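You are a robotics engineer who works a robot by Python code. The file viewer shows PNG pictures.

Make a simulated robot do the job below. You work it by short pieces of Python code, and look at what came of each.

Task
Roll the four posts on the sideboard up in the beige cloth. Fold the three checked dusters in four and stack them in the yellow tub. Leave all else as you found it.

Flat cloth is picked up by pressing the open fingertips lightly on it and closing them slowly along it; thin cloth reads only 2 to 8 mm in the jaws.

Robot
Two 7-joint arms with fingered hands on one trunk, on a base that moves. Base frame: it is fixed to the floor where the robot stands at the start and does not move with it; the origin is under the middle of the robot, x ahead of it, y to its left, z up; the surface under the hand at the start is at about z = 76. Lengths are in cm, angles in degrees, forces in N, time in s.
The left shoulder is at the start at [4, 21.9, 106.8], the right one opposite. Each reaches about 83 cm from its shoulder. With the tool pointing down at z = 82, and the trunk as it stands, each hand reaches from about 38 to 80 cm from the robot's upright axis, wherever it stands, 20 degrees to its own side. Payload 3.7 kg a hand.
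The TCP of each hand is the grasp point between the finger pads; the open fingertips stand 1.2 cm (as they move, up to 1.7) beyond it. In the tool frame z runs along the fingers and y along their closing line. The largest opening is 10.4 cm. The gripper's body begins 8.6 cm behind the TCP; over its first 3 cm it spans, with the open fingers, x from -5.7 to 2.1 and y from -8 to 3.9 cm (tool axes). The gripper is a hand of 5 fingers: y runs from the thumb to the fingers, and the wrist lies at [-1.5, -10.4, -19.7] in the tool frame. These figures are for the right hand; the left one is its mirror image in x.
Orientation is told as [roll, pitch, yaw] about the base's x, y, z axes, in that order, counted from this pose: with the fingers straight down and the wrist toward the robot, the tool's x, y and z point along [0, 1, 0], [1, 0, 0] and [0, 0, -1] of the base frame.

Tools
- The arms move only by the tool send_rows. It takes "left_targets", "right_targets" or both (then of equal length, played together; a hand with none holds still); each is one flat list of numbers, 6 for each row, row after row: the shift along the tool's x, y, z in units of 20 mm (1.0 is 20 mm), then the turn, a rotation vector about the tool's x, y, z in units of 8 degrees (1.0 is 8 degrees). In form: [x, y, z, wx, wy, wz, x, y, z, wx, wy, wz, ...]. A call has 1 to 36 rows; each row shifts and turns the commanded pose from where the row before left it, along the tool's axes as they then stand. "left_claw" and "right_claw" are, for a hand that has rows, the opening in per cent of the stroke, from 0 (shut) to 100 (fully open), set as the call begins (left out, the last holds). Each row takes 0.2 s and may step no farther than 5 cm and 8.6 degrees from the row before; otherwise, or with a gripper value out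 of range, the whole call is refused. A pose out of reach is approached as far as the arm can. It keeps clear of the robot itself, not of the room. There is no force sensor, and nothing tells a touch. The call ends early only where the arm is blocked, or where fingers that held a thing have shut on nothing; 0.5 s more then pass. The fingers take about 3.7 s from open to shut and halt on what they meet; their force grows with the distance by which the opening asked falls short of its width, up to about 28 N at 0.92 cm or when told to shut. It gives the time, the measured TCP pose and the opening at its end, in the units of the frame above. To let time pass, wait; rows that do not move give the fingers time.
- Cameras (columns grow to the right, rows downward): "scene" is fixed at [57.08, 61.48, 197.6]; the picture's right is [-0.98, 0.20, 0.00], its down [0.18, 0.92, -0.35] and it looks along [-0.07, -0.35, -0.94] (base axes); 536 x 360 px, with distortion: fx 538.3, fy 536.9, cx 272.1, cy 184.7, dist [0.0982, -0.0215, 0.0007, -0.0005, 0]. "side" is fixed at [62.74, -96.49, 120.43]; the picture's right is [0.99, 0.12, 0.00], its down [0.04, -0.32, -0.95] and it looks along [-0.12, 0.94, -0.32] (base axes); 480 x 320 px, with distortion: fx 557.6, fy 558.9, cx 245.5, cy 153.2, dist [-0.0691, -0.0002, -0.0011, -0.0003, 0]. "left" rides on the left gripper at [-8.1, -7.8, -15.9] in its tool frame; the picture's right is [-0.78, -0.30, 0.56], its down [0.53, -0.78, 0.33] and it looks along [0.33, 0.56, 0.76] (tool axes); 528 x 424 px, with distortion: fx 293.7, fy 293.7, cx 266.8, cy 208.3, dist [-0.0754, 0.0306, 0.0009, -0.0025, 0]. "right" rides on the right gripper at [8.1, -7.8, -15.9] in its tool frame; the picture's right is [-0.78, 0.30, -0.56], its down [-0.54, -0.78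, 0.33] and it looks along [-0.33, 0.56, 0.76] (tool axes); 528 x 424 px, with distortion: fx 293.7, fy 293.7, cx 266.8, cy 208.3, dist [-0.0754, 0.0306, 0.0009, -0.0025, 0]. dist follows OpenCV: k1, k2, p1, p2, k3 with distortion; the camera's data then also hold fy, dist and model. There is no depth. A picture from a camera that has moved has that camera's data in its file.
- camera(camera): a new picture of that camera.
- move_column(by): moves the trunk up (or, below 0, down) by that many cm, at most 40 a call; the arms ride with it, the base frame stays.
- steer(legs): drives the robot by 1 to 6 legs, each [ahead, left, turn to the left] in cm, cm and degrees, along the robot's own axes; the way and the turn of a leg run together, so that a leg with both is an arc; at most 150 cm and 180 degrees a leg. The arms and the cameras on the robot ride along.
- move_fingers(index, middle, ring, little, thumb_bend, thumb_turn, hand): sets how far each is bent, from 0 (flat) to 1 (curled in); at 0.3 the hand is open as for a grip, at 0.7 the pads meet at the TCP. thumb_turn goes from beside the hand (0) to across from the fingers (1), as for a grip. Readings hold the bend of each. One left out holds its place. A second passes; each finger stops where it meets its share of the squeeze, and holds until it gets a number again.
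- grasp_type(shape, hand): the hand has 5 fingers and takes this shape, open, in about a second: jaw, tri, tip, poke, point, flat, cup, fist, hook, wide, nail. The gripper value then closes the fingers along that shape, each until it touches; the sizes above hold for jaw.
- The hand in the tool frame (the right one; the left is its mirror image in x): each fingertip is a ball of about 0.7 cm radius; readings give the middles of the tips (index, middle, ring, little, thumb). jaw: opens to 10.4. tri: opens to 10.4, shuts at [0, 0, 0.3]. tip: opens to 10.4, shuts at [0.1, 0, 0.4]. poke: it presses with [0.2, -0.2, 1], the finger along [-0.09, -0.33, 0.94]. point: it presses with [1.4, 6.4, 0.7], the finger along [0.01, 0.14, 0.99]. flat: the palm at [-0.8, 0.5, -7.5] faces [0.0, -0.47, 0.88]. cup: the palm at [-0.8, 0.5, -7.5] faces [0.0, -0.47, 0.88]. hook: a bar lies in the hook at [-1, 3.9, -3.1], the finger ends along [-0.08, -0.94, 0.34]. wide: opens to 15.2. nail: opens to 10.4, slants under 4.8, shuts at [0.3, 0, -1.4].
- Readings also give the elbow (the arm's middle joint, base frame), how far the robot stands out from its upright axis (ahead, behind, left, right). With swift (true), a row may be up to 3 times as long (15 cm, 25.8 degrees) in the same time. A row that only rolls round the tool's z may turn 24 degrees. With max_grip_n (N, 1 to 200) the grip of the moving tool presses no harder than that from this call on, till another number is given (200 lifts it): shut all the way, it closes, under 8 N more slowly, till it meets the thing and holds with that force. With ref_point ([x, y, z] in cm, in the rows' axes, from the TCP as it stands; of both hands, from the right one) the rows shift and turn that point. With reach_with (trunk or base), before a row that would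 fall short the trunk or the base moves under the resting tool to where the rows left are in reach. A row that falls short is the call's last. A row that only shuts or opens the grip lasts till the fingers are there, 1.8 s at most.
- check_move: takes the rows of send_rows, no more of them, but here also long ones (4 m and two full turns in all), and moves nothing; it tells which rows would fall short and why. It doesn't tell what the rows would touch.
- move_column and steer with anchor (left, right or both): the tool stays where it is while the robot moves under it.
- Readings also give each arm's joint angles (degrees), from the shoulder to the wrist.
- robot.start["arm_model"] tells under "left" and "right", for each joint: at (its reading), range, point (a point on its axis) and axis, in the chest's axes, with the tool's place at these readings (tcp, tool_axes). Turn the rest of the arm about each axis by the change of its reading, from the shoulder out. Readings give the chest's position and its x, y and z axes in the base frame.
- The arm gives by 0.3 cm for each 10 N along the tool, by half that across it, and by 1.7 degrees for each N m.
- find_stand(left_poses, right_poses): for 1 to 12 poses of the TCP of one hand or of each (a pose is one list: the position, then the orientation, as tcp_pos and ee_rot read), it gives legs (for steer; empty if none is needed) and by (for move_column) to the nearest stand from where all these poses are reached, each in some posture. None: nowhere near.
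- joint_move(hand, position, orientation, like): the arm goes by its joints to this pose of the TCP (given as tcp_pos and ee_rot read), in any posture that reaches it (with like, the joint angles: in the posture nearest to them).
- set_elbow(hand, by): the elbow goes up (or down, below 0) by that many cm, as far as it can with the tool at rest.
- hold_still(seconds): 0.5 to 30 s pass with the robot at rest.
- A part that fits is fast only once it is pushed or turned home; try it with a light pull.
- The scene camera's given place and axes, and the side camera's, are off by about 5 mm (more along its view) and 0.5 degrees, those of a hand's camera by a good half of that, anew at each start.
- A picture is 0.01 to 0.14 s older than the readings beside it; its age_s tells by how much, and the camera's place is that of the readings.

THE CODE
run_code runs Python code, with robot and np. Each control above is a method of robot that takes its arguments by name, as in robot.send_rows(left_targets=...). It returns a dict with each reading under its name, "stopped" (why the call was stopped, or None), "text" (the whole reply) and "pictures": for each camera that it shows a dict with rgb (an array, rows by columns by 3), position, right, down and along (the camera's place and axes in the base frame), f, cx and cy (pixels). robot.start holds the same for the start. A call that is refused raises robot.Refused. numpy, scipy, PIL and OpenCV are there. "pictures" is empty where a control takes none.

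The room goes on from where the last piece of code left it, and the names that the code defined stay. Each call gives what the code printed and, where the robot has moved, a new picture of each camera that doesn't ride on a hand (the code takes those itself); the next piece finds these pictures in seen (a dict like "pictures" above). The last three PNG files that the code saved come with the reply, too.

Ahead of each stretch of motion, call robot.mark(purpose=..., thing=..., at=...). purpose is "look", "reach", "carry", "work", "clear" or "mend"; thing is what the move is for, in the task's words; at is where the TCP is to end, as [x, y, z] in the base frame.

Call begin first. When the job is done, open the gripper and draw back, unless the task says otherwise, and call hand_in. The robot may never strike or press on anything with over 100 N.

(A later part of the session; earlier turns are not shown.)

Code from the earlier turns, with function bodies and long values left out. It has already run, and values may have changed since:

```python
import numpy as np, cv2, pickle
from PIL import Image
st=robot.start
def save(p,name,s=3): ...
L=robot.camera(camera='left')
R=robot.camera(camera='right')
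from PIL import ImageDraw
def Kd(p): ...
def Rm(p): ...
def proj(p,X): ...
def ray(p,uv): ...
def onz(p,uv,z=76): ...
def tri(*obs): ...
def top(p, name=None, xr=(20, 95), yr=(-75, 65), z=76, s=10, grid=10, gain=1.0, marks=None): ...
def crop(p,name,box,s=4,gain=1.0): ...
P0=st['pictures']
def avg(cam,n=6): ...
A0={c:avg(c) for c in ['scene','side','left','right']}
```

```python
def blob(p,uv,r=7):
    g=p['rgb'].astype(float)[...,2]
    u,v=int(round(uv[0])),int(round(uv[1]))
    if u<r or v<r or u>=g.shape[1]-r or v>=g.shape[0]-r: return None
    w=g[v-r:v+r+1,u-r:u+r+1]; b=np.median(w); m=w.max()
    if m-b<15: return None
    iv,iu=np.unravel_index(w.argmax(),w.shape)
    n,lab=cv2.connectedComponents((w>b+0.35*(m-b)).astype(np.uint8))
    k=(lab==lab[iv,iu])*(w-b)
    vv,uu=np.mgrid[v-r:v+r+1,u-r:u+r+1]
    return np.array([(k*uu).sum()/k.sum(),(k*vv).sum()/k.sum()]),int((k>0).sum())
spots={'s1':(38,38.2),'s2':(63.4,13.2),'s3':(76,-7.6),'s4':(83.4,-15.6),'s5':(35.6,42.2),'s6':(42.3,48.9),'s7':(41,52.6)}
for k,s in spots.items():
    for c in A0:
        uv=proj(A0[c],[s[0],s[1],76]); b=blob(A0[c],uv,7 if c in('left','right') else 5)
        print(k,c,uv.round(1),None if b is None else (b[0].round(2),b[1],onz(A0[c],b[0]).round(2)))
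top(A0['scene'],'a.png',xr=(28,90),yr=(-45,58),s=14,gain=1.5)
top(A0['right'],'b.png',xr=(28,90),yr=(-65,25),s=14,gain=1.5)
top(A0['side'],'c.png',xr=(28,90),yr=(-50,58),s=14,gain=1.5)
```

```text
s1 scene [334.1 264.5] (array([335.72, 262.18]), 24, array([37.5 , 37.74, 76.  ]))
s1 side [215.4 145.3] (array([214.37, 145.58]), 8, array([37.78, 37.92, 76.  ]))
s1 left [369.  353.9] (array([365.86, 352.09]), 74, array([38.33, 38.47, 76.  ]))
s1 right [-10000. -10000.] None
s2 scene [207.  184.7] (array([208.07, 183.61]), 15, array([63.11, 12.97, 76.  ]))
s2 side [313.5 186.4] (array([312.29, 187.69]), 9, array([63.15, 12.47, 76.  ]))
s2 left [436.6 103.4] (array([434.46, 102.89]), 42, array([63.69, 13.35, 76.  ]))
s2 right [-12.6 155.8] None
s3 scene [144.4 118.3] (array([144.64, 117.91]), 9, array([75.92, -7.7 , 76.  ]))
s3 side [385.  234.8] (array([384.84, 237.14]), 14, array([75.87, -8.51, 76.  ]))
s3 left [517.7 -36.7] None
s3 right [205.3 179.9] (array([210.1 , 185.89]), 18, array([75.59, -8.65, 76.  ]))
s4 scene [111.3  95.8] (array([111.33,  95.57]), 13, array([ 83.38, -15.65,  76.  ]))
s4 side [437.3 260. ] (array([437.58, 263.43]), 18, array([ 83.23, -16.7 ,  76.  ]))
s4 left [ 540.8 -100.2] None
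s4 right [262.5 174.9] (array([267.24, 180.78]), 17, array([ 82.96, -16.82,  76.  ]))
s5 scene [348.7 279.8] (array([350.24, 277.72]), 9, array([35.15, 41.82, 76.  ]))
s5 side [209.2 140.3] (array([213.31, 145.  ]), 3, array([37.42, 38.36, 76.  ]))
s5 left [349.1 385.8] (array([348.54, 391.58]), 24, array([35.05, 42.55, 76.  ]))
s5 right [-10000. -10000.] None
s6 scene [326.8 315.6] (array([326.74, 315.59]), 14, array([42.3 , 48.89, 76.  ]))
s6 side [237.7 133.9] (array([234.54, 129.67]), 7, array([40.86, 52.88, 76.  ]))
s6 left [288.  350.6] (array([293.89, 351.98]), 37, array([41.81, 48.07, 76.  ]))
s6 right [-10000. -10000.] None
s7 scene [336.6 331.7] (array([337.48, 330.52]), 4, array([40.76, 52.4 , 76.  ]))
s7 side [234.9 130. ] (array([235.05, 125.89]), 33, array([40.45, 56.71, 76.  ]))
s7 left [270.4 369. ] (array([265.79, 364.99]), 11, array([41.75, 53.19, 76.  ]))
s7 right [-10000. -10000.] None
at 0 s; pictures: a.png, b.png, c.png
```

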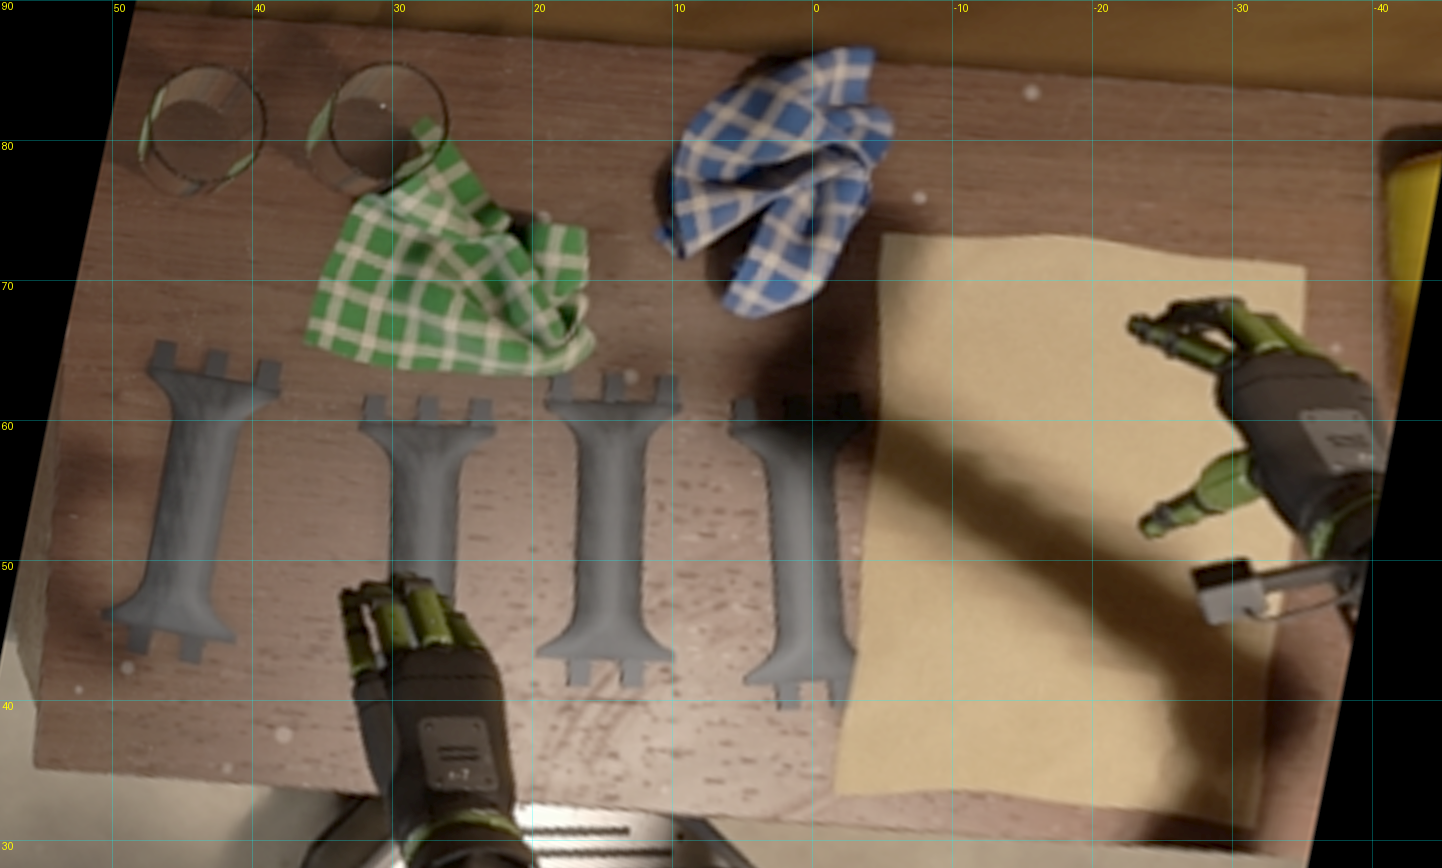

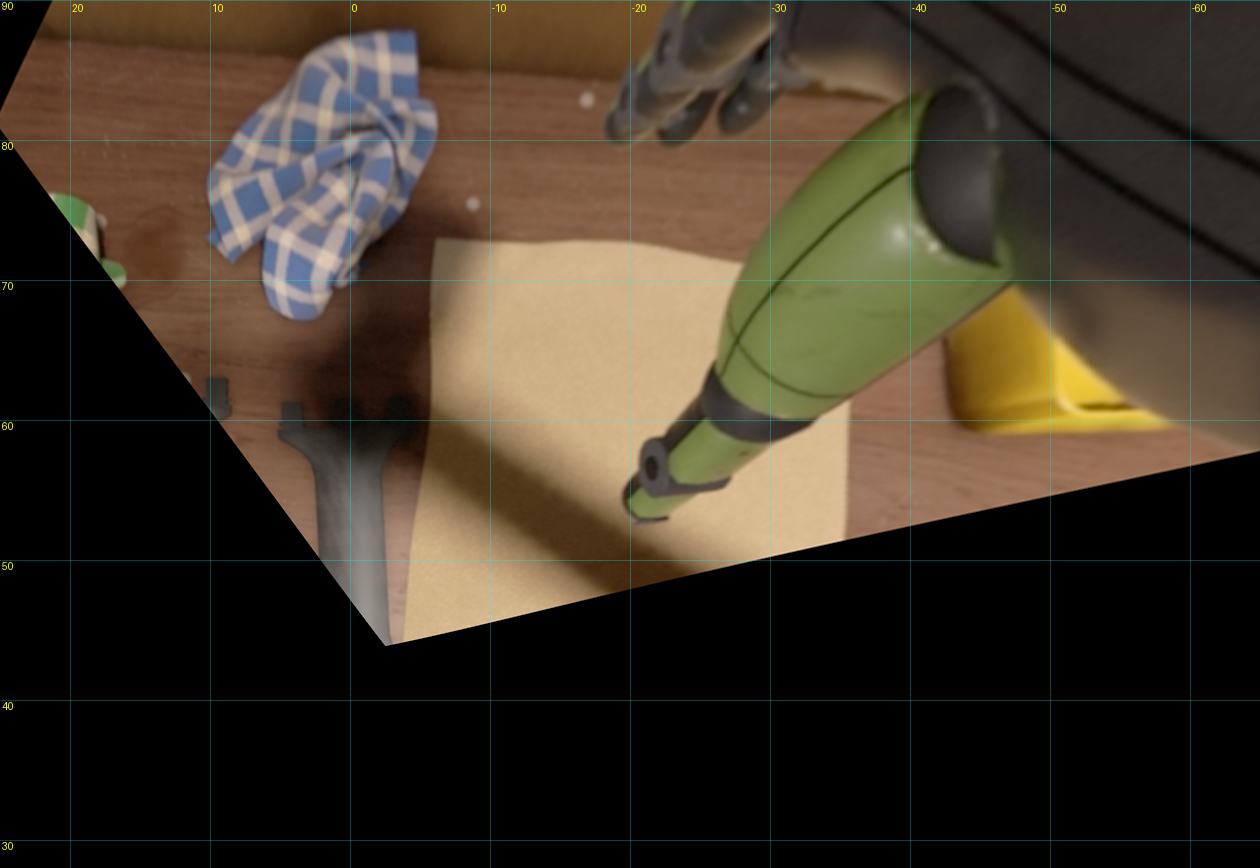

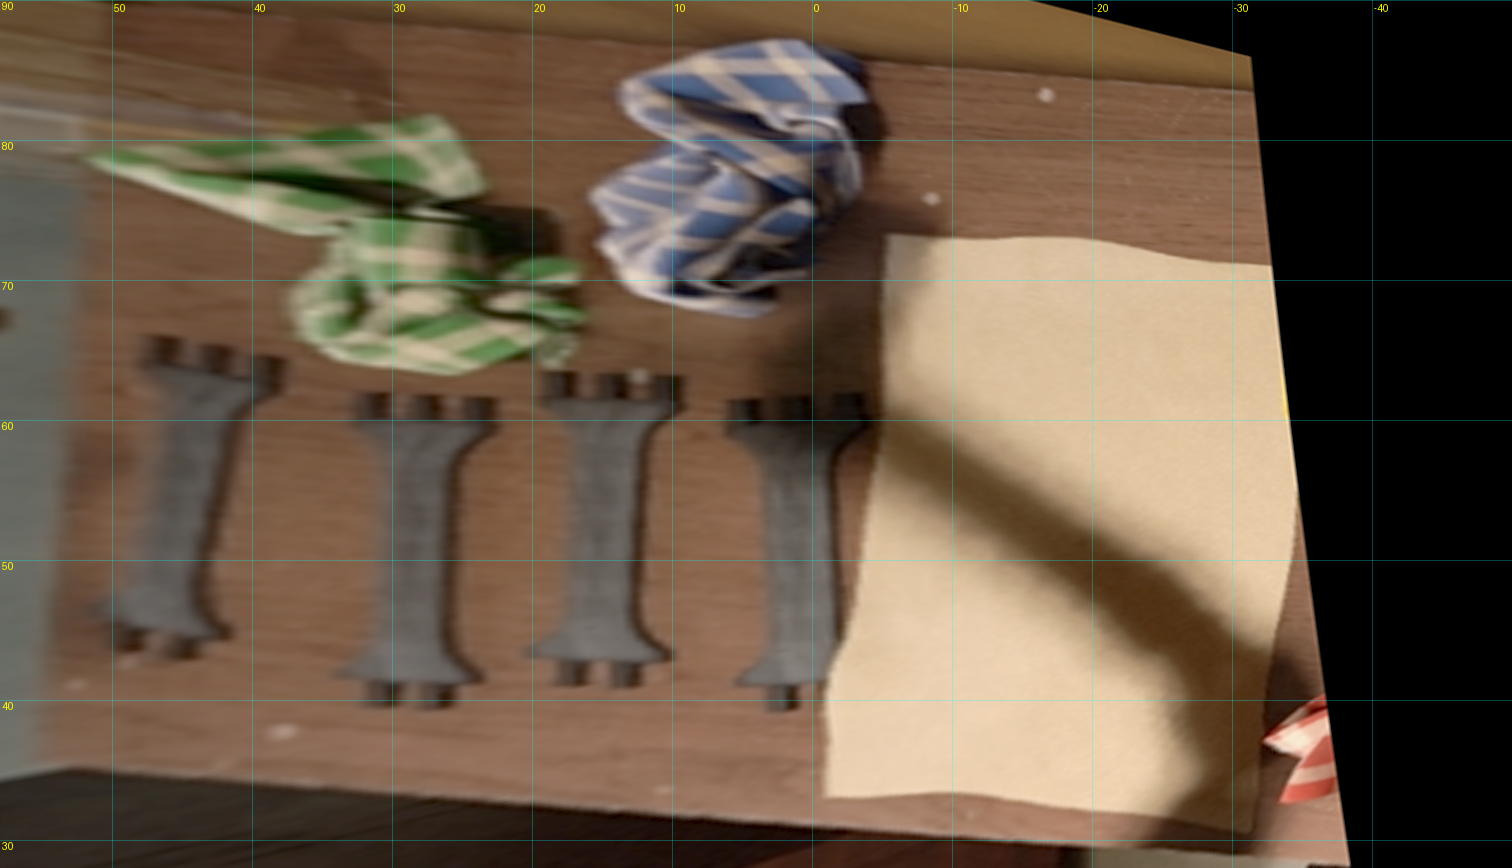

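```python
from scipy.spatial.transform import Rotation as Rot, Slerp
from scipy.optimize import least_squares, minimize
from scipy.interpolate import CubicSpline, PchipInterpolator
R0=np.array([[0,1,0],[1,0,0],[0,0,-1.]]).T
def RM(rpy): return Rot.from_euler('xyz',rpy,degrees=True).as_matrix()@R0
def RPY(R): return Rot.from_matrix(R@R0.T).as_euler('xyz',degrees=True)
def asR(r):
    r=np.asarray(r,float); return r if r.shape==(3,3) else RM(r)
S={'last':st}
cmd={h:[np.array(st[h+'_tcp_pos'],float),RM(st[h+'_ee_rot'])] for h in('left','right')}
def upd(r):
    S['last']=r; return r
def meas(h): r=S['last']; return np.array(r[h+'_tcp_pos'],float),RM(r[h+'_ee_rot'])
def sync(h=None):
    for k in ([h] if h else ['left','right']): cmd[k]=list(meas(k))
def tips(h):
    p,R=meas(h); return p+np.array(S['last'][h+'_fingertips'])@R.T
def show(r=None,hs=('left','right')):
    r=r or S['last']
    print('t',r['time_s'],'stopped',r['stopped'],'base',r['robot x, y, heading'],'chest z',r['chest position'][2])
    for h in hs:
        print(' ',h,r[h+'_tcp_pos'],r[h+'_ee_rot'],'gap',r[h+'_finger_gap'],'err',(np.array(r[h+'_tcp_pos'])-cmd[h][0]).round(2),'q',r[h+'_joint angles'],'elb',r[h+'_elbow'])
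def torows(start,poses):
    p,R=start; out=[]
    for q,Q in poses:
        d=R.T@(q-p); w=Rot.from_matrix(R.T@Q).as_rotvec(degrees=True)
        out+=list(d/2)+list(w/8); p,R=q,Q
    return [float(x) for x in out]
def dense(start,wps,blend=3.0,N=400):
    # wps: [(pos,rot or None)], polyline with rounded corners; returns dense pos, rotvec-smoothed rotations
    P=[np.array(start[0],float)];Rs=[start[1]]
    for w in wps:
        P.append(np.array(w[0],float)); Rs.append(Rs[-1] if (len(w)<2 or w[1] is None) else asR(w[1]))
    L=[max(np.linalg.norm(P[i+1]-P[i]),np.degrees(Rot.from_matrix(Rs[i].T@Rs[i+1]).magnitude())*4.6/8,1e-3) for i in range(len(P)-1)]
    s=np.r_[0,np.cumsum(L)]; ss=np.linspace(0,s[-1],N)
    X=np.stack([np.interp(ss,s,np.array(P)[:,k]) for k in range(3)],1)
    Q=Slerp(s,Rot.from_matrix(np.array(Rs)))(np.clip(ss,0,s[-1])).as_quat()
    for i in range(1,N):
        if Q[i]@Q[i-1]<0: Q[i]*=-1
    if blend>0 and len(wps)>1:
        k=int(min(blend/s[-1]*N,N//2-1))
        if k>0:
            def sm(A):
                B=np.r_[2*A[0]-A[k:0:-1],A,2*A[-1]-A[-2:-k-2:-1]]; w=np.hanning(2*k+3)[1:-1]; w/=w.sum()
                return np.stack([np.convolve(B[:,j],w,'valid') for j in range(A.shape[1])],1)
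            X=sm(X);Q=sm(Q)
    return X,Rot.from_quat(Q),s[-1]
def prof(L,v,v0,v1,acc=1.5):
    # cumulative fractions for length L (cm), top step v, first step v0, last step v1
    n=1
    while True:
        i=np.arange(n); stp=np.minimum(v,np.minimum(v0+acc*i,v1+acc*i[::-1]))
        if stp.sum()>=L: return np.cumsum(stp)/stp.sum()
        n+=1
def plan(start,wps,v=4.4,v0=1.5,v1=1.2,blend=3.0,n=None,acc=1.5):
    X,Q,L=dense(start,wps,blend)
    f=prof(L,v,v0,v1,acc)
    if n is not None and n!=len(f): f=np.interp(np.arange(1,n+1)/n,np.arange(len(f)+1)/len(f),np.r_[0,f])
    u=np.linspace(0,1,len(X)); sl=Slerp(u,Q)
    return [(np.array([np.interp(a,u,X[:,k]) for k in range(3)]),sl(min(a,1.0)).as_matrix()) for a in f]
def play(left=None,right=None,lc=None,rc=None,check=False,quiet=False,**kw):
    n=max(len(left or []),len(right or []))
    seq={}
    for h,ps in(('left',left),('right',right)):
        if ps: seq[h]=list(ps)+[ps[-1]]*(n-len(ps))
    if check:
        r=robot.check_move(**{h+'_targets':torows(cmd[h],ps[:36]) for h,ps in seq.items()}); print(r['text']); return r
    for i in range(0,n,36):
        a={h+'_targets':torows(cmd[h],ps[i:i+36]) for h,ps in seq.items()}
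        if lc is not None and 'left' in seq: a['left_claw']=float(lc)
        if rc is not None and 'right' in seq: a['right_claw']=float(rc)
        r=upd(robot.send_rows(**a,**kw))
        for h,ps in seq.items(): cmd[h]=list(ps[i:i+36][-1])
        if r['stopped']:
            print('STOPPED',r['text']); 
            for h in seq: sync(h)
            break
    if not quiet: show(r,tuple(seq))
    return r
def go(left=None,right=None,lc=None,rc=None,check=False,v=4.4,v0=1.5,v1=1.2,blend=3.0,nmin=0,acc=1.5,**kw):
    W={h:w for h,w in(('left',left),('right',right)) if w}
    n=max([len(plan(cmd[h],w,v,v0,v1,blend,acc=acc)) for h,w in W.items()]+[nmin])
    ps={h:plan(cmd[h],w,v,v0,v1,blend,n,acc) for h,w in W.items()}
    return play(ps.get('left'),ps.get('right'),lc,rc,check,**kw)
def stay(h,n=1): return [tuple(cmd[h])]*n
# post template from left picture
def greymask(im):
    f=im.astype(float)+1; return (f[...,0]/f[...,2]<1.22)
I=np.array(top(A0['left'],None,xr=(38,66),yr=(21.5,35.5),z=76.3,s=20,grid=0))
m=greymask(cv2.GaussianBlur(I,(0,0),1.5)).astype(np.uint8)
n,lab,stt,cen=cv2.connectedComponentsWithStats(m); k=1+stt[1:,4].argmax(); m=(lab==k)
vv,uu=np.nonzero(m); XY=np.c_[66-vv/20,35.5-uu/20]; c=XY.mean(0); w,V=np.linalg.eigh(np.cov(XY.T)); ax=V[:,1]*np.sign(V[0,1])
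print(c,np.degrees(np.arctan2(ax[1],ax[0])),m.sum()/400)
loc=np.c_[(XY-c)@ax,(XY-c)@np.array([-ax[1],ax[0]])]
print(loc.min(0),loc.max(0))
for a in range(-10,11,2):
    q=loc[abs(loc[:,0]-a)<0.1,1]; print(a,q.min().round(2),q.max().round(2))
cn=max(cv2.findContours(m.astype(np.uint8),cv2.RETR_EXTERNAL,cv2.CHAIN_APPROX_NONE)[0],key=len)[:,0]
CXY=np.c_[66-cn[:,1]/20,35.5-cn[:,0]/20]-c; OUT=np.c_[CXY@ax,CXY@np.array([-ax[1],ax[0]])][::4]
Image.fromarray(np.hstack([I,np.dstack([m*255]*3).astype(np.uint8)])).save('a.png')
```

```text
[50.45095    28.46585461] -1.9893083747978026 96.0525
[-10.29556314  -4.65831693] [10.21428142  4.75858135]
-10 -2.36 2.59
-8 -4.65 4.76
-6 -2.48 2.72
-4 -2.16 2.25
-2 -2.19 2.17
0 -2.17 2.09
2 -2.15 2.06
4 -2.18 2.07
6 -2.16 2.09
8 -2.84 2.57
10 -0.62 4.13
at 0 s; pictures: a.png
```

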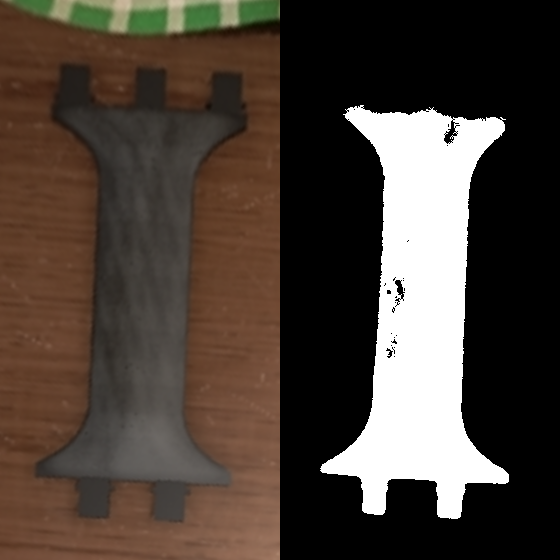

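```python
half=[(-11.25,1.15),(-11.25,2.65),(-9.25,2.65),(-9.25,4.85),(-8.7,4.85),(-8.2,3.95),(-7.4,3.05),(-6.5,2.5),(-5.5,2.3),(5.5,2.3),(6.5,2.5),(7.4,3.05),(8.2,3.95),(8.7,4.85),(9.25,4.85),(9.25,4.6),(11.25,4.6),(11.25,3.1),(9.25,3.1),(9.25,0.75),(11.25,0.75)]
POLY=np.array([(-9.25,1.15)]+half+[(a,-b) for a,b in half[::-1]]+[(-9.25,-1.15)])
def samp(poly,ds=0.2):
    P=[];Nn=[]
    for a,b in zip(poly,np.roll(poly,-1,0)):
        L=np.linalg.norm(b-a); k=max(1,int(L/ds)); t=(np.arange(k)+.5)/k; d=(b-a)/L
        P+=list(a+t[:,None]*(b-a)); Nn+=[[-d[1],d[0]]]*k
    return np.array(P),np.array(Nn)
PP,PN=samp(POLY)
def xf(q,P):
    c,s=np.cos(np.radians(q[2])),np.sin(np.radians(q[2])); return P@np.array([[c,s],[-s,c]])+np.array(q[:2])
from scipy.ndimage import map_coordinates
def fitpost(p,q0,z=76.35,e=0.2,rng=1.2):
    f=cv2.GaussianBlur(p['rgb'].astype(np.float32),(0,0),0.6)+4
    g=np.clip(np.log(f[...,0]/f[...,2]),0,0.7)
    def val(XY):
        uv=proj(p,np.c_[XY,np.full(len(XY),z)]); return map_coordinates(g,[uv[:,1],uv[:,0]],order=1,cval=np.nan)
    def cost(q,e): return -np.nansum(val(xf(q,PP+e*PN))-val(xf(q,PP-e*PN)))/len(PP)
    best=min(((cost(np.array(q0)+[a,b,c],0.4),tuple(np.array(q0)+[a,b,c])) for a in np.arange(-rng,rng+.01,.4) for b in np.arange(-rng,rng+.01,.4) for c in(-3,0,3)))[1]
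    r=minimize(cost,best,args=(e,),method='Nelder-Mead',options=dict(initial_simplex=np.array(best)+np.r_[[[0,0,0]],np.diag([.2,.2,1])],xatol=.01))
    return r.x.round(2),round(-r.fun,3)
def overlay(p,polys,name=None,s=2,gain=1.4,box=None,pts=None):
    box=box or (0,0,p['rgb'].shape[1],p['rgb'].shape[0])
    I=crop(p,None,box,s,gain); D=ImageDraw.Draw(I)
    for P in polys:
        uv=(proj(p,P)-box[:2]+.5)*s; D.line([tuple(a) for a in uv]+[tuple(uv[0])],fill=(255,0,255))
    for X in (pts if pts is not None else []):
        u,v=(proj(p,X)-box[:2]+.5)*s; r=0.7*p['f']/((X-p['position'])@p['along'])*s; D.ellipse([u-r,v-r,u+r,v+r],outline=(0,255,255))
    if name: I.save(name)
    return I
def post3d(q,z=76.35): return np.c_[xf(q,POLY),np.full(len(POLY),z)]
q0={1:(50.5,0.5,1.5),2:(52.1,14.5,-1),3:(50.8,27.8,-1),4:(54,44.2,-10)}
F={}
for c in('scene','left','right'):
    for k,q in q0.items():
        if (c,k) in[('left',1),('right',2),('right',3),('right',4)]: continue
        F[c,k]=fitpost(A0[c],q); print(c,k,F[c,k])
overlay(A0['left'],[post3d(F['left',k][0]) for k in(2,3,4)],'a.png',2.5,pts=tips('left'))
overlay(A0['right'],[post3d(F['right',1][0])],'b.png',2.5,pts=tips('right'))
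for h,ps in(('left',[[52,14.5,77,0,0,-91],[47.5,-18,78,0,0,-4]]),('left',[[54,44.5,77,0,0,-100],[47.5,-18,78,0,0,-4]]),('right',[[50.5,0,77,0,0,91],[47.5,-18,78,0,0,-4],[52,14.5,77,0,0,89]])):
    print(h,robot.check_move(**{h+'_targets':torows(cmd[h],[(np.array(p[:3]),RM(p[3:])) for p in ps])})['text'])
```

```text
scene 1 (array([50.5 ,  0.55,  3.27]), np.float64(0.105))
scene 2 (array([52.04, 14.42, -1.66]), np.float64(0.11))
scene 3 (array([50.48, 27.57, -0.32]), np.float64(0.086))
scene 4 (array([ 53.96,  44.37, -10.53]), np.float64(0.245))
left 2 (array([52.68, 15.12, -2.73]), np.float64(0.296))
left 3 (array([51.26, 28.43, -2.68]), np.float64(0.384))
left 4 (array([ 54.97,  45.01, -10.89]), np.float64(0.328))
right 1 (array([50.22, -0.19,  2.79]), np.float64(0.174))
left every row is in reach
left fingertips at the last pose, as now bent (base frame): [[53.2, -19.1, 77.8], [53.4, -17.4, 77.7], [53.6, -15.7, 78.1], [53.4, -14.2, 80.0], [41.5, -17.7, 77.9]]
left left hand would fall short: row 1 (row 1: the arm is stretched; short by 1.8 cm and 7.0 degrees; another posture of the arm reaches the last pose; with reach_with the robot looks for a place from which the rows are in reach)
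left fingertips at the last pose, as now bent (base frame): [[53.2, -19.1, 77.8], [53.4, -17.4, 77.7], [53.6, -15.7, 78.1], [53.4, -14.2, 80.0], [41.5, -17.7, 77.9]]
right right hand would fall short: row 1, 2, 3 (row 1: joint 7 at its end (1 is at the shoulder); short by 10.1 cm and 38.0 degrees; another posture of the arm reaches the last pose; with reach_with the robot looks for a place from which the rows are in reach)
right fingertips at the last pose, as now bent (base frame): [[51.4, 20.2, 76.8], [53.1, 20.3, 76.7], [54.8, 20.3, 77.1], [56.3, 20.0, 79.0], [51.8, 8.5, 76.9]]
at 0 s; pictures: scene, side, a.png, b.png
```

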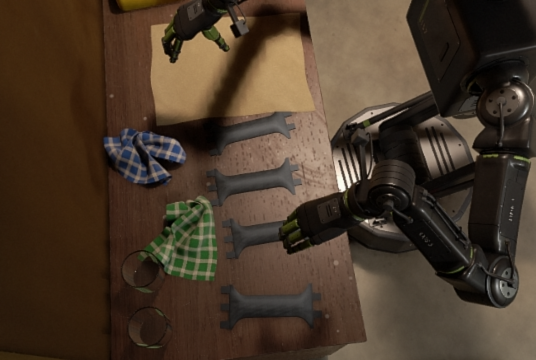

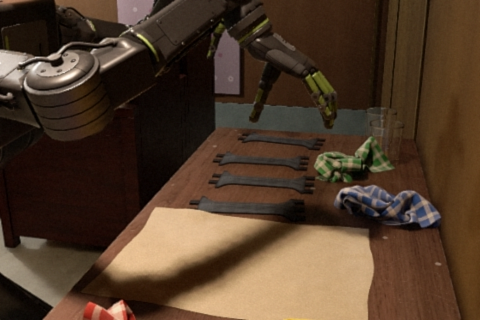

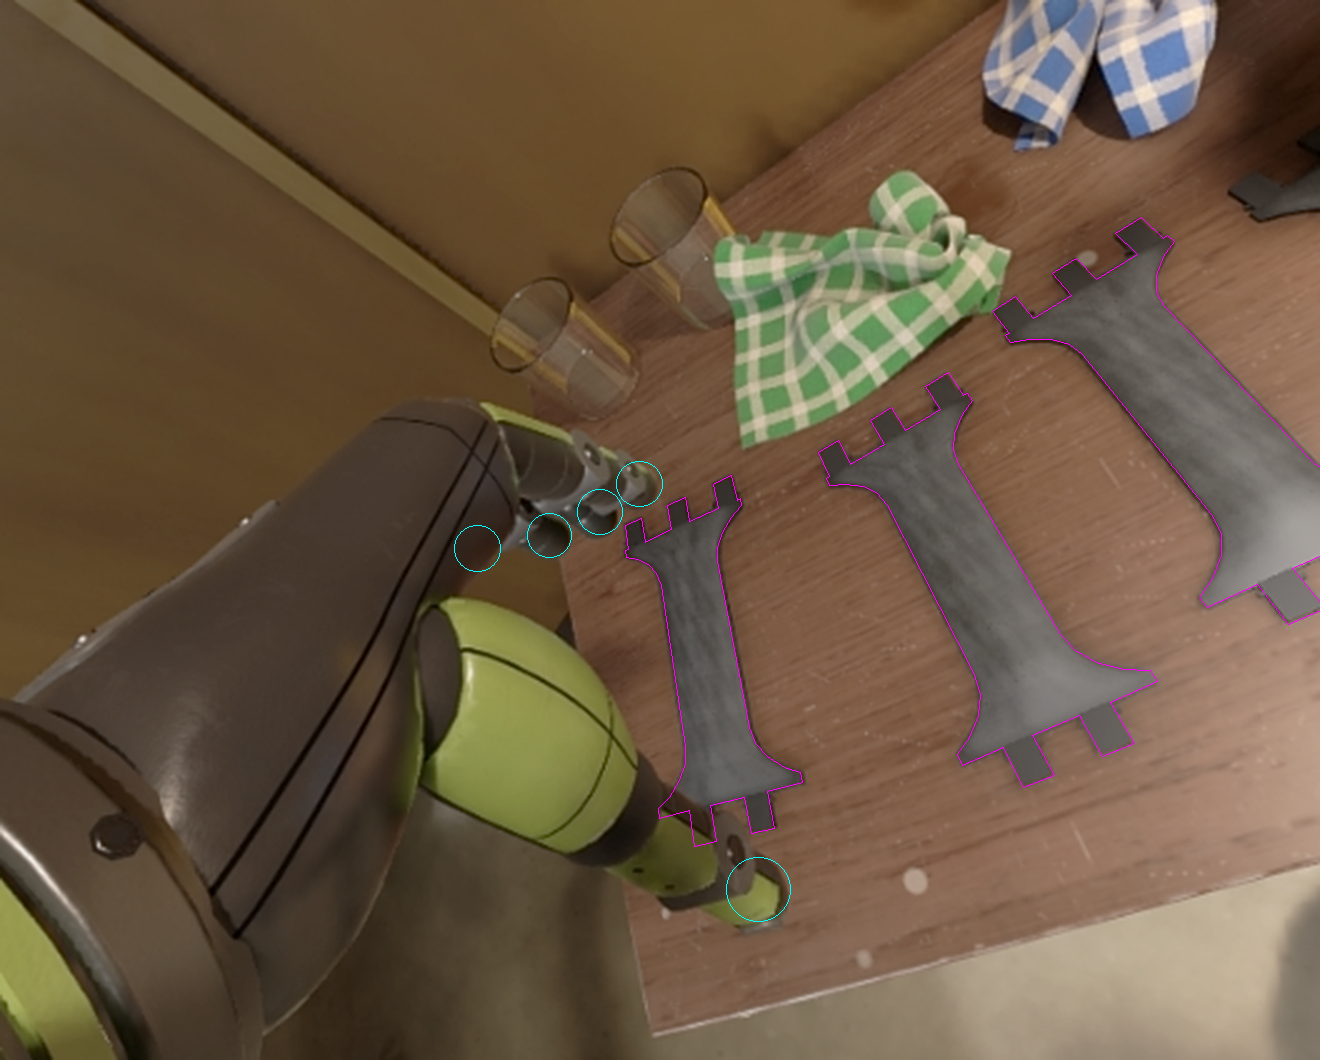

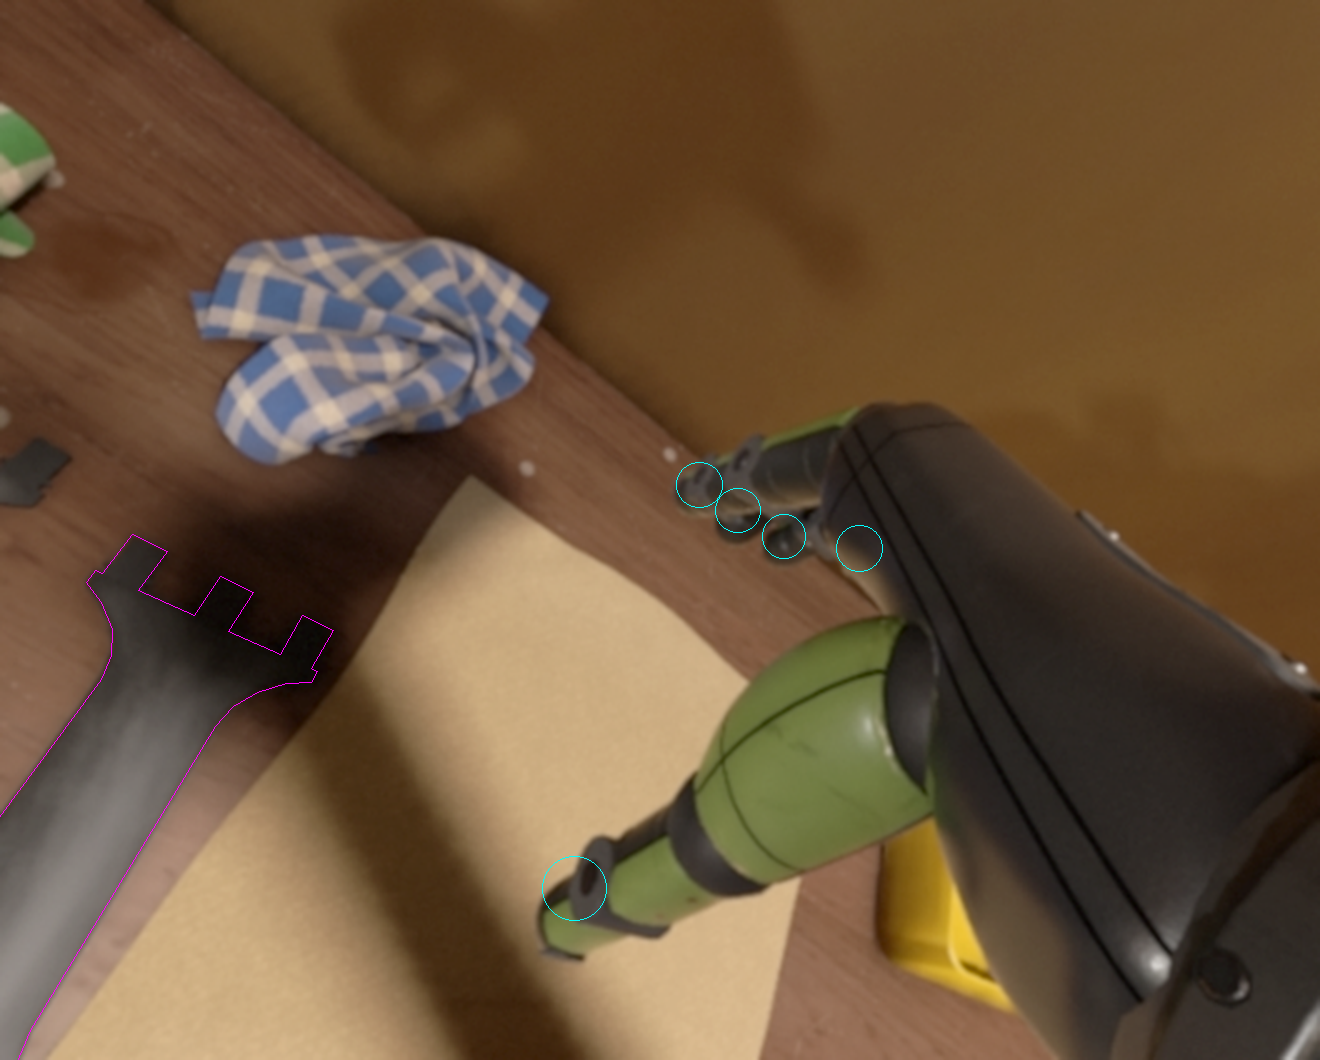

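```python
AM=st['arm_model']
def chest(r=None):
    r=r or S['last']; return np.array(r['chest position'],float),np.array(r['chest axes'],float).T
def rod(a,t):
    K=np.array([[0,-a[2],a[1]],[a[2],0,-a[0]],[-a[1],a[0],0]]); return np.eye(3)+np.sin(t)*K+(1-np.cos(t))*K@K
def fk(h,q,ch=None,full=False):
    m=AM[h]; c,C=ch or chest(); R=C.copy(); t=c.copy(); pts=[];axs=[]
    for i in range(7):
        a=np.array(m['axis'][i]);a=a/np.linalg.norm(a);p=np.array(m['point'][i])
        pts.append(R@p+t);axs.append(R@a)
        Q=rod(a,np.radians(q[i]-m['at'][i])); t=t+R@(p-Q@p); R=R@Q
    P=R@np.array(m['tcp'])+t; T=R@np.array(m['tool_axes']).T
    return (P,T,np.array(pts),np.array(axs)) if full else (P,T)
def ik(h,pos,rot,q0,ch=None,it=60,center=0.3):
    lo,hi=np.array(AM[h]['range']).T; q=np.array(q0,float); Rt=asR(rot); mid=(lo+hi)/2; hw=(hi-lo)/2
    for i in range(it):
        P,T,pts,axs=fk(h,q,ch,True)
        e=np.r_[np.array(pos)-P,20*Rot.from_matrix(Rt@T.T).as_rotvec()]
        J=np.r_[np.cross(axs,P-pts).T,20*axs.T]
        Ji=J.T@np.linalg.inv(J@J.T+1.0*np.eye(6))
        g=-center*((q-mid)/hw)**5*(1 if i<it-8 else 0)
        dq=Ji@e+(np.eye(7)-np.linalg.pinv(J)@J)@g
        dq=np.degrees(dq); dq*=min(1,12/max(abs(dq).max(),1e-9))
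        q=np.clip(q+dq,lo+1,hi-1)
    P,T,pts,axs=fk(h,q,ch,True)
    return q,np.linalg.norm(P-pos)+np.degrees(Rot.from_matrix(Rt@T.T).magnitude())/5,pts
def qnow(h): return np.array(S['last'][h+'_joint angles'])
def trace(h,wps,q=None,ch=None,start=None,pr=True):
    q=qnow(h) if q is None else np.array(q,float); s=start or cmd[h]
    for w in wps:
        for p,R in plan(s,[w],v=6,v0=6,v1=6): q,e,pts=ik(h,p,R,q,ch,it=14)
        q,e,pts=ik(h,p,R,q,ch,it=30); s=(p,R)
        if pr: print(h,np.round(w[0],1),np.round(RPY(R)),'q',q.round(),'err %.1f'%e,'elb',pts[3].round(),'wr',pts[5].round())
    return q
np.set_printoptions(suppress=True,linewidth=200)
print(fk('left',qnow('left'))[0],fk('right',qnow('right'))[0])
trace('left',[([50.5,0.3,77],[0,0,-87]),([47.5,-18,78],[0,0,-4]),([52.5,15,77],[0,0,-92]),([51,28,77],[0,0,-92]),([55,45,77],[0,0,-100]),([55,45,77],[-15,0,-100])])
trace('right',[([50.5,0,77],[0,0,45]),([50.5,0,77],[0,0,92]),([47.5,-18,78],[0,0,-4]),([47.5,-18,78],[0,0,-60]),([50.5,0,77],[0,0,-88])])
trace('right',[([59,-10,97],[0,0,0]),([50.5,0,77],[0,0,45]),([50.5,0,77],[0,0,92]),([47.5,-18,78],[0,0,-4]),([47.5,-18,78],[0,0,-60]),([50.5,0,77],[0,0,-88])],q=[85,25,-64,87,53,-92,53])
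```

```text
[ 43.70631933  34.67585557 100.0491092 ] [ 59.09005102 -10.44232544  96.87582972]
left [50.5  0.3 77. ] [  0.   0. -87.] q [ 64.  22. -67.  79.  87. -67. -40.] err 0.0 elb [31. 32. 94.] wr [51. 11. 97.]
left [ 47.5 -18.   78. ] [ 0.  0. -4.] q [ 74. -12. -89.  74.  37. -85.  84.] err 0.0 elb [33. 13. 98.] wr [ 37. -16.  98.]
left [52.5 15.  77. ] [  0.   0. -92.] q [ 64.  36. -64.  73. 100. -75. -64.] err 0.0 elb [28. 39. 96.] wr [54. 25. 97.]
left [51 28 77] [  0.   0. -92.] q [ 61.  48. -59.  69. 106. -83. -78.] err 0.0 elb [24. 44. 97.] wr [53. 38. 97.]
left [55 45 77] [   0.    0. -100.] q [  79.   33.  -61.    4.   94. -103. -128.] err 2.8 elb [ 31.  38. 103.] wr [56. 53. 98.]
left [55 45 77] [ -15.    0. -100.] q [  80.   30.  -61.    4.   87. -109. -119.] err 6.3 elb [ 32.  36. 103.] wr [57. 51. 99.]
right [50.5  0.  77. ] [ 0.  0. 45.] q [  90.   26. -108.   97. -117.   40. -140.] err 0.0 elb [ 33. -34. 106.] wr [44. -8. 97.]
right [50.5  0.  77. ] [ 0.  0. 92.] q [  67.   18.  -68.   70.  -88.   69. -171.] err 15.4 elb [ 33. -30.  96.] wr [ 54. -10.  97.]
right [ 47.5 -18.   78. ] [ 0.  0. -4.] q [  81.   51.  -98.  119. -140.   73.  -97.] err 0.0 elb [ 25. -45. 103.] wr [ 37. -19.  98.]
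right [ 47.5 -18.   78. ] [  0.   0. -60.] q [  99.   27. -119.  106. -113.   93.  -39.] err 0.0 elb [ 33. -35. 110.] wr [ 41. -10.  98.]
right [50.5  0.  77. ] [  0.   0. -88.] q [  90.  -12. -115.   55.  -92.  103.  -27.] err 0.0 elb [ 35. -14. 106.] wr [49. 10. 97.]
right [ 59 -10  97] [0. 0. 0.] q [ 98.  29. -83.  88.  65. -82.  59.] err 0.0 elb [ 32. -35. 111.] wr [ 49. -12. 117.]
right [50.5  0.  77. ] [ 0.  0. 45.] q [ 68.  27. -79.  97.  55. -59.  26.] err 0.0 elb [ 31. -35.  96.] wr [44. -8. 97.]
right [50.5  0.  77. ] [ 0.  0. 92.] q [ 65.  21. -68.  75.  91. -69. -47.] err 0.0 elb [ 32. -31.  95.] wr [ 52. -10.  97.]
right [ 47.5 -18.   78. ] [ 0.  0. -4.] q [ 62.  50. -74. 119.  36. -81.  72.] err 0.0 elb [ 24. -45.  97.] wr [ 37. -19.  98.]
right [ 47.5 -18.   78. ] [  0.   0. -60.] q [  90.   31. -107.  106.   60. -101.  137.] err 0.0 elb [ 32. -36. 106.] wr [ 41. -10.  98.]
right [50.5  0.  77. ] [  0.   0. -88.] q [  88.  -11. -109.   55.   83. -106.  153.] err 0.0 elb [ 35. -14. 105.] wr [49. 10. 97.]
at 0 s; pictures: none, as the robot has not moved
```

```python
LOG=[]
def snap(*cams,n=3):
    out=[avg(c,n) for c in cams]
    for c,p in zip(cams,out): LOG.append((c,p,S['last']))
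    return out if len(out)>1 else out[0]
for c in A0: LOG.append((c,A0[c],st))
wl=[([51.2,28.4,84],[0,0,-92.5])]; wr=[([50,-30,101],[0,0,-5]),([38,-48,102],[0,0,-15])]
trace('right',wr)
go(left=wl,right=wr,check=True)
robot.mark(purpose='reach',thing='post',at=[51.2,28.4,84])
r=upd(robot.grasp_type(shape='nail',hand='left')); print(r['left_fingertips'],r['left_finger_gap'])
r=go(left=wl,right=wr,lc=58); print(r['text'])
pl,pr=snap('left','right')
q3=fitpost(pl,F['left',3][0]); print(q3)
overlay(pl,[post3d(q3[0])],'a.png',2.5,pts=tips('left')); crop(pr,'b.png',(0,0,528,424),2.5,1.4)
```

```text
right [ 50 -30 101] [ 0.  0. -5.] q [ 111.   64.  -89.  108. -103.   81. -131.] err 0.0 elb [ 19. -50. 112.] wr [ 39. -31. 121.]
right [ 38 -48 102] [  0.   0. -15.] q [  92.   95.  -61.  112.  -98.   86. -150.] err 0.0 elb [  3. -54. 108.] wr [ 28. -47. 122.]
every row is in reach
left fingertips at the last pose, as now bent (base frame): [[50.3, 22.6, 83.9], [52.0, 22.4, 83.8], [53.6, 22.2, 84.2], [55.2, 22.4, 86.1], [51.4, 34.2, 84.0]]
right fingertips at the last pose, as now bent (base frame): [[43.7, -49.0, 101.8], [43.3, -50.7, 101.6], [42.9, -52.3, 102.0], [42.3, -53.7, 103.9], [32.2, -46.6, 101.8]]
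[[0.0, 5.81, 0.18], [0.91, -0.3, -4.3], [2.48, -0.63, -5.28], [3.7, -0.88, -5.52], [0.04, -5.91, 0.18]] 9.84
t 5.1 stopped None base [-0.26, -0.07, 0.1] chest z 106.71
  left [51.07, 28.37, 84.19] [-0.1, -0.1, -92.4] gap 6.07 err [-0.13 -0.03  0.19] q [56.1, 41.1, -31.0, 71.5, 90.5, -102.5, -71.1] elb [25.4, 42.0, 94.51]
  right [37.92, -48.14, 102.06] [0.1, -0.1, -14.9] gap 10.37 err [-0.08 -0.14  0.06] q [77.6, 96.8, -48.5, 112.4, -96.4, 84.4, -149.6] elb [2.0, -53.61, 108.59]
time_s: 5.1
left_tcp_pos: [51.07, 28.37, 84.19]
left_ee_rot: [-0.1, -0.1, -92.4]
left_finger_gap: 6.07
left_shape: nail
left_bend: [0.5, 0.93, 0.95, 0.96, 0.38, 1.0]
left_fingertips: [[-0.04, 3.77, -0.44], [0.94, -0.38, -4.71], [2.43, -0.77, -5.47], [3.66, -0.72, -6.22], [-0.04, -3.79, -0.59]]
left_joint angles: [56.1, 41.1, -31.0, 71.5, 90.5, -102.5, -71.1]
left_elbow: [25.4, 42.0, 94.51]
right_tcp_pos: [37.92, -48.14, 102.06]
right_ee_rot: [0.1, -0.1, -14.9]
right_finger_gap: 10.37
right_shape: jaw
right_bend: [0.3, 0.3, 0.3, 0.3, 0.3, 0.97]
right_fingertips: [[0.54, 5.78, 0.28], [-1.11, 5.99, 0.43], [-2.8, 5.93, 0.06], [-4.26, 5.65, -1.9], [0.03, -5.88, 0.24]]
right_joint angles: [77.6, 96.8, -48.5, 112.4, -96.4, 84.4, -149.6]
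right_elbow: [2.0, -53.61, 108.59]
left joints allow a turn about the tool's z of: [100.0, -230.0]
right joints allow a turn about the tool's z of: [40.0, -10.0]
trunk travel left (down, up): [-30.5, 16.7]
robot x, y, heading: [-0.26, -0.07, 0.1]
stands out: [58.0, 40.0, 50.0, 60.0]
chest position: [0.09, -0.07, 106.71]
chest axes: [[1.0, 0.0, -0.0008], [0.0, 1.0, 0.0006], [0.0008, -0.0006, 1.0]]
(array([51.36, 27.69, -3.13]), np.float64(0.236))
at 5 s; pictures: scene, side, a.png, b.png
```

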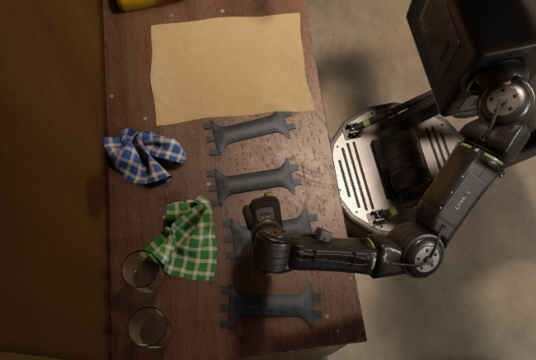

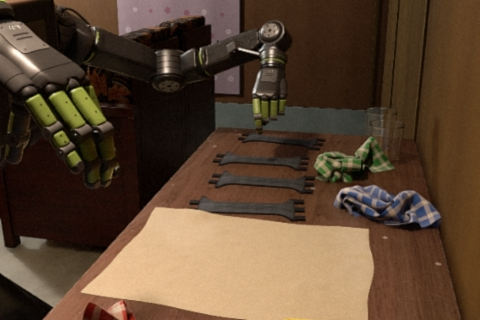

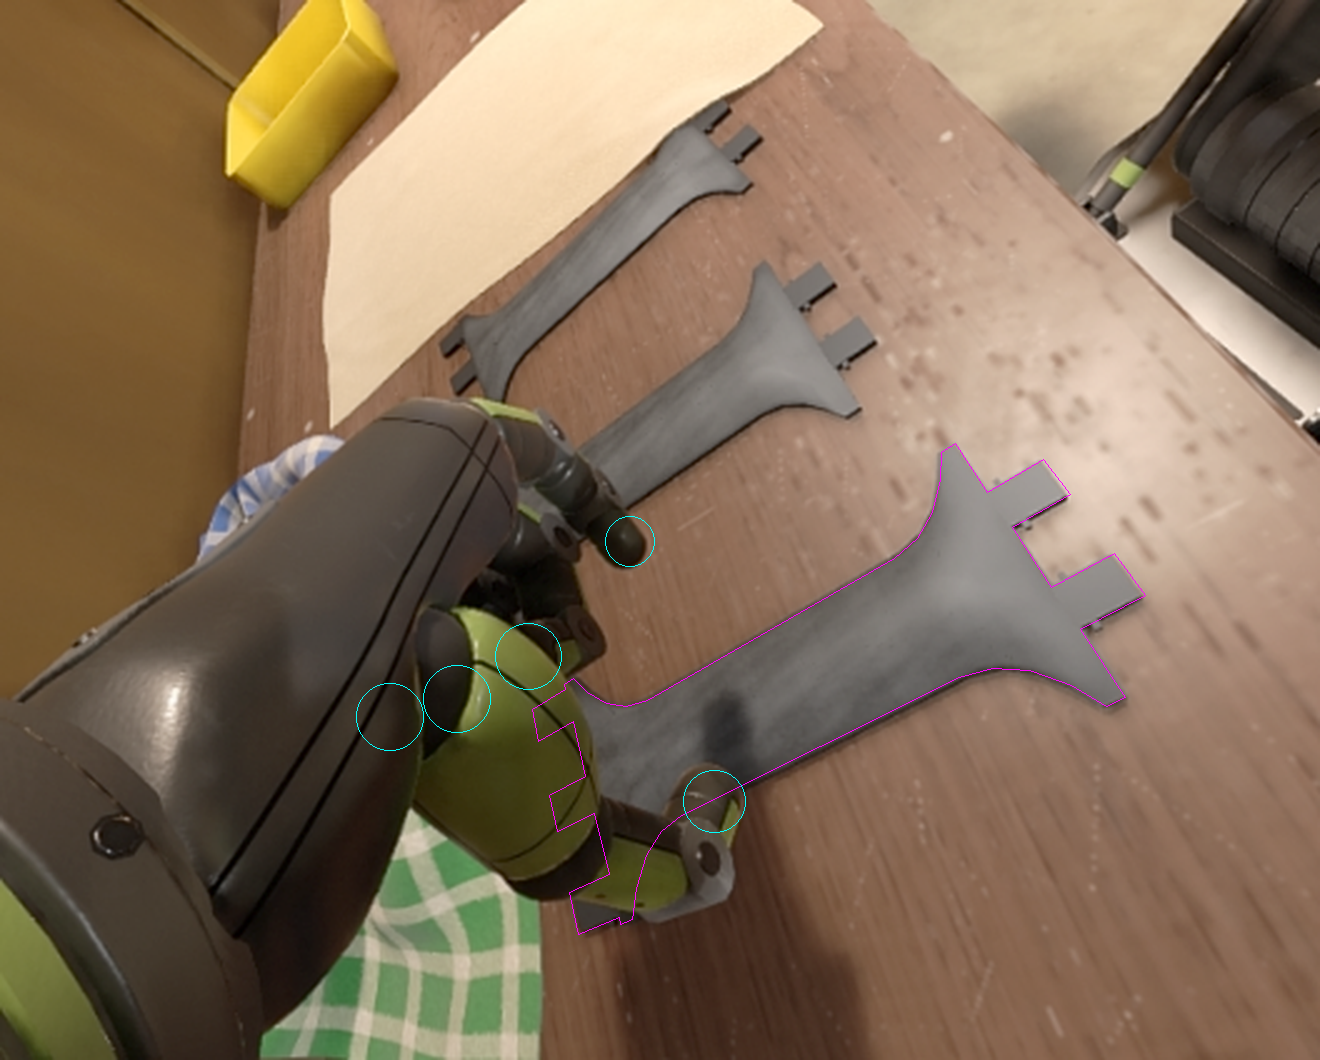

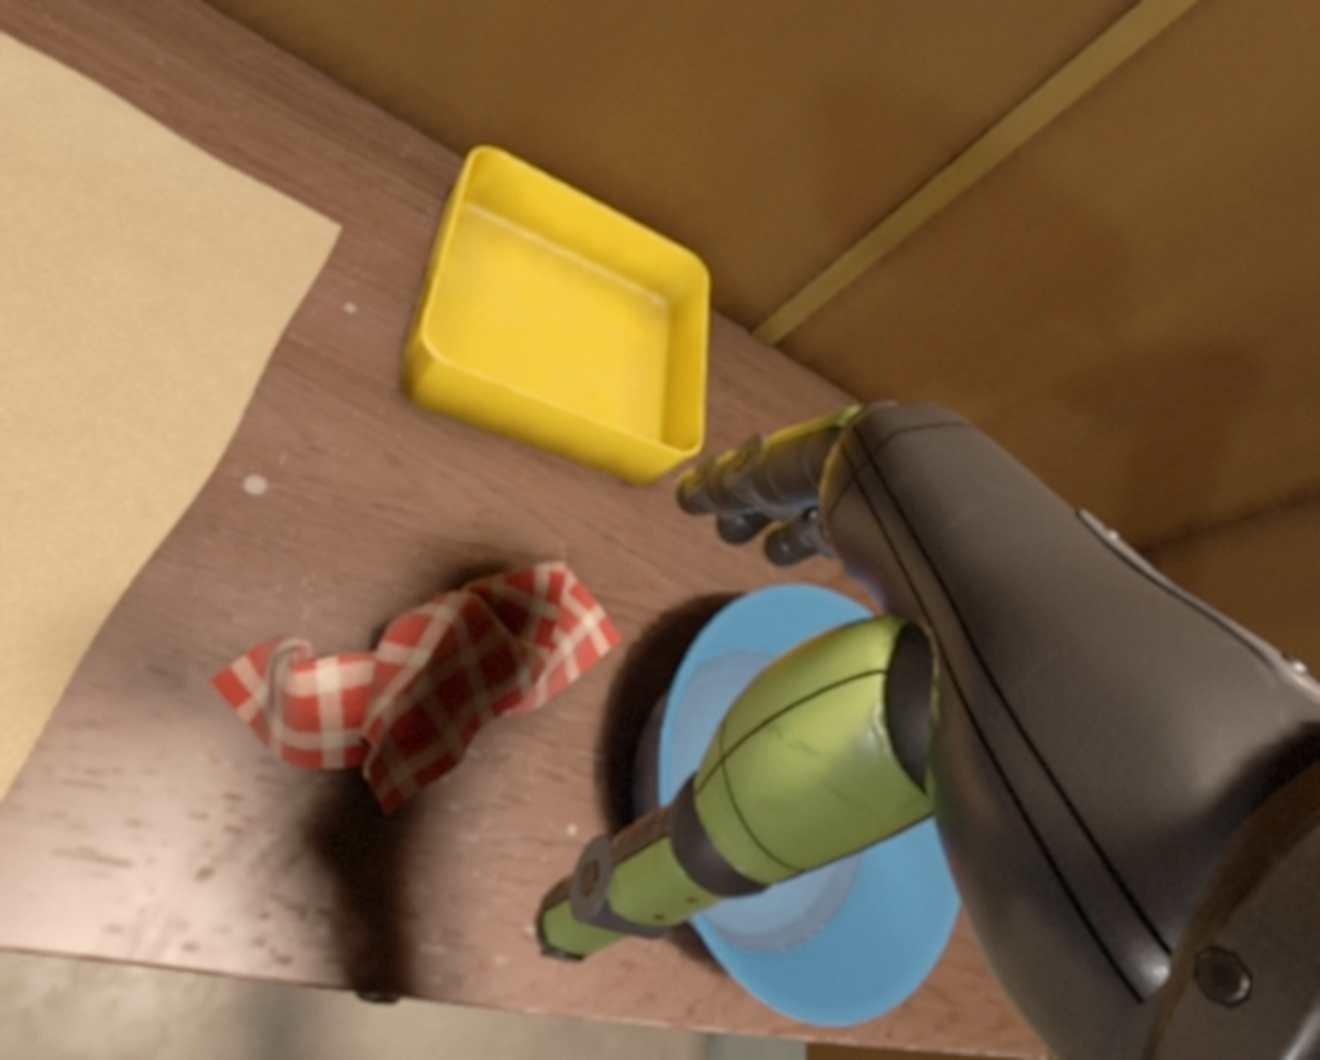

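```python
PR1=pr
robot.mark(purpose='reach',thing='post',at=[51.4,27.8,77.2])
r=go(left=[([51.4,27.8,77.2],[0,0,-92.8])],v=2.5,v1=0.8)
print(r['left_fingertips'],r['left_bend'])
pl,ps=snap('left','side')
q3=fitpost(pl,q3[0]); print(q3)
overlay(pl,[post3d(q3[0])],'a.png',5,box=(150,150,400,380),pts=tips('left')[[0,4]])
overlay(ps,[],'b.png',10,box=(210,110,330,190),pts=tips('left')[[0,4]])
top(PR1,'c.png',xr=(22,88),yr=(-85,-15),s=15,gain=1.2)
```

```text
t 6.3 stopped None base [-0.26, -0.07, 0.1] chest z 106.71
  left [51.27, 27.75, 77.35] [0.1, -0.2, -92.9] gap 6.07 err [-0.13 -0.05  0.15] q [50.1, 39.2, -32.1, 68.5, 87.6, -96.5, -77.6] elb [24.41, 41.21, 91.9]
[[-0.04, 3.77, -0.44], [0.94, -0.38, -4.71], [2.43, -0.77, -5.47], [3.66, -0.72, -6.22], [-0.04, -3.79, -0.59]] [0.5, 0.93, 0.95, 0.96, 0.38, 1.0]
(array([51.29, 27.74, -2.83]), np.float64(0.216))
at 6 s; pictures: scene, side, a.png, b.png, c.png
```

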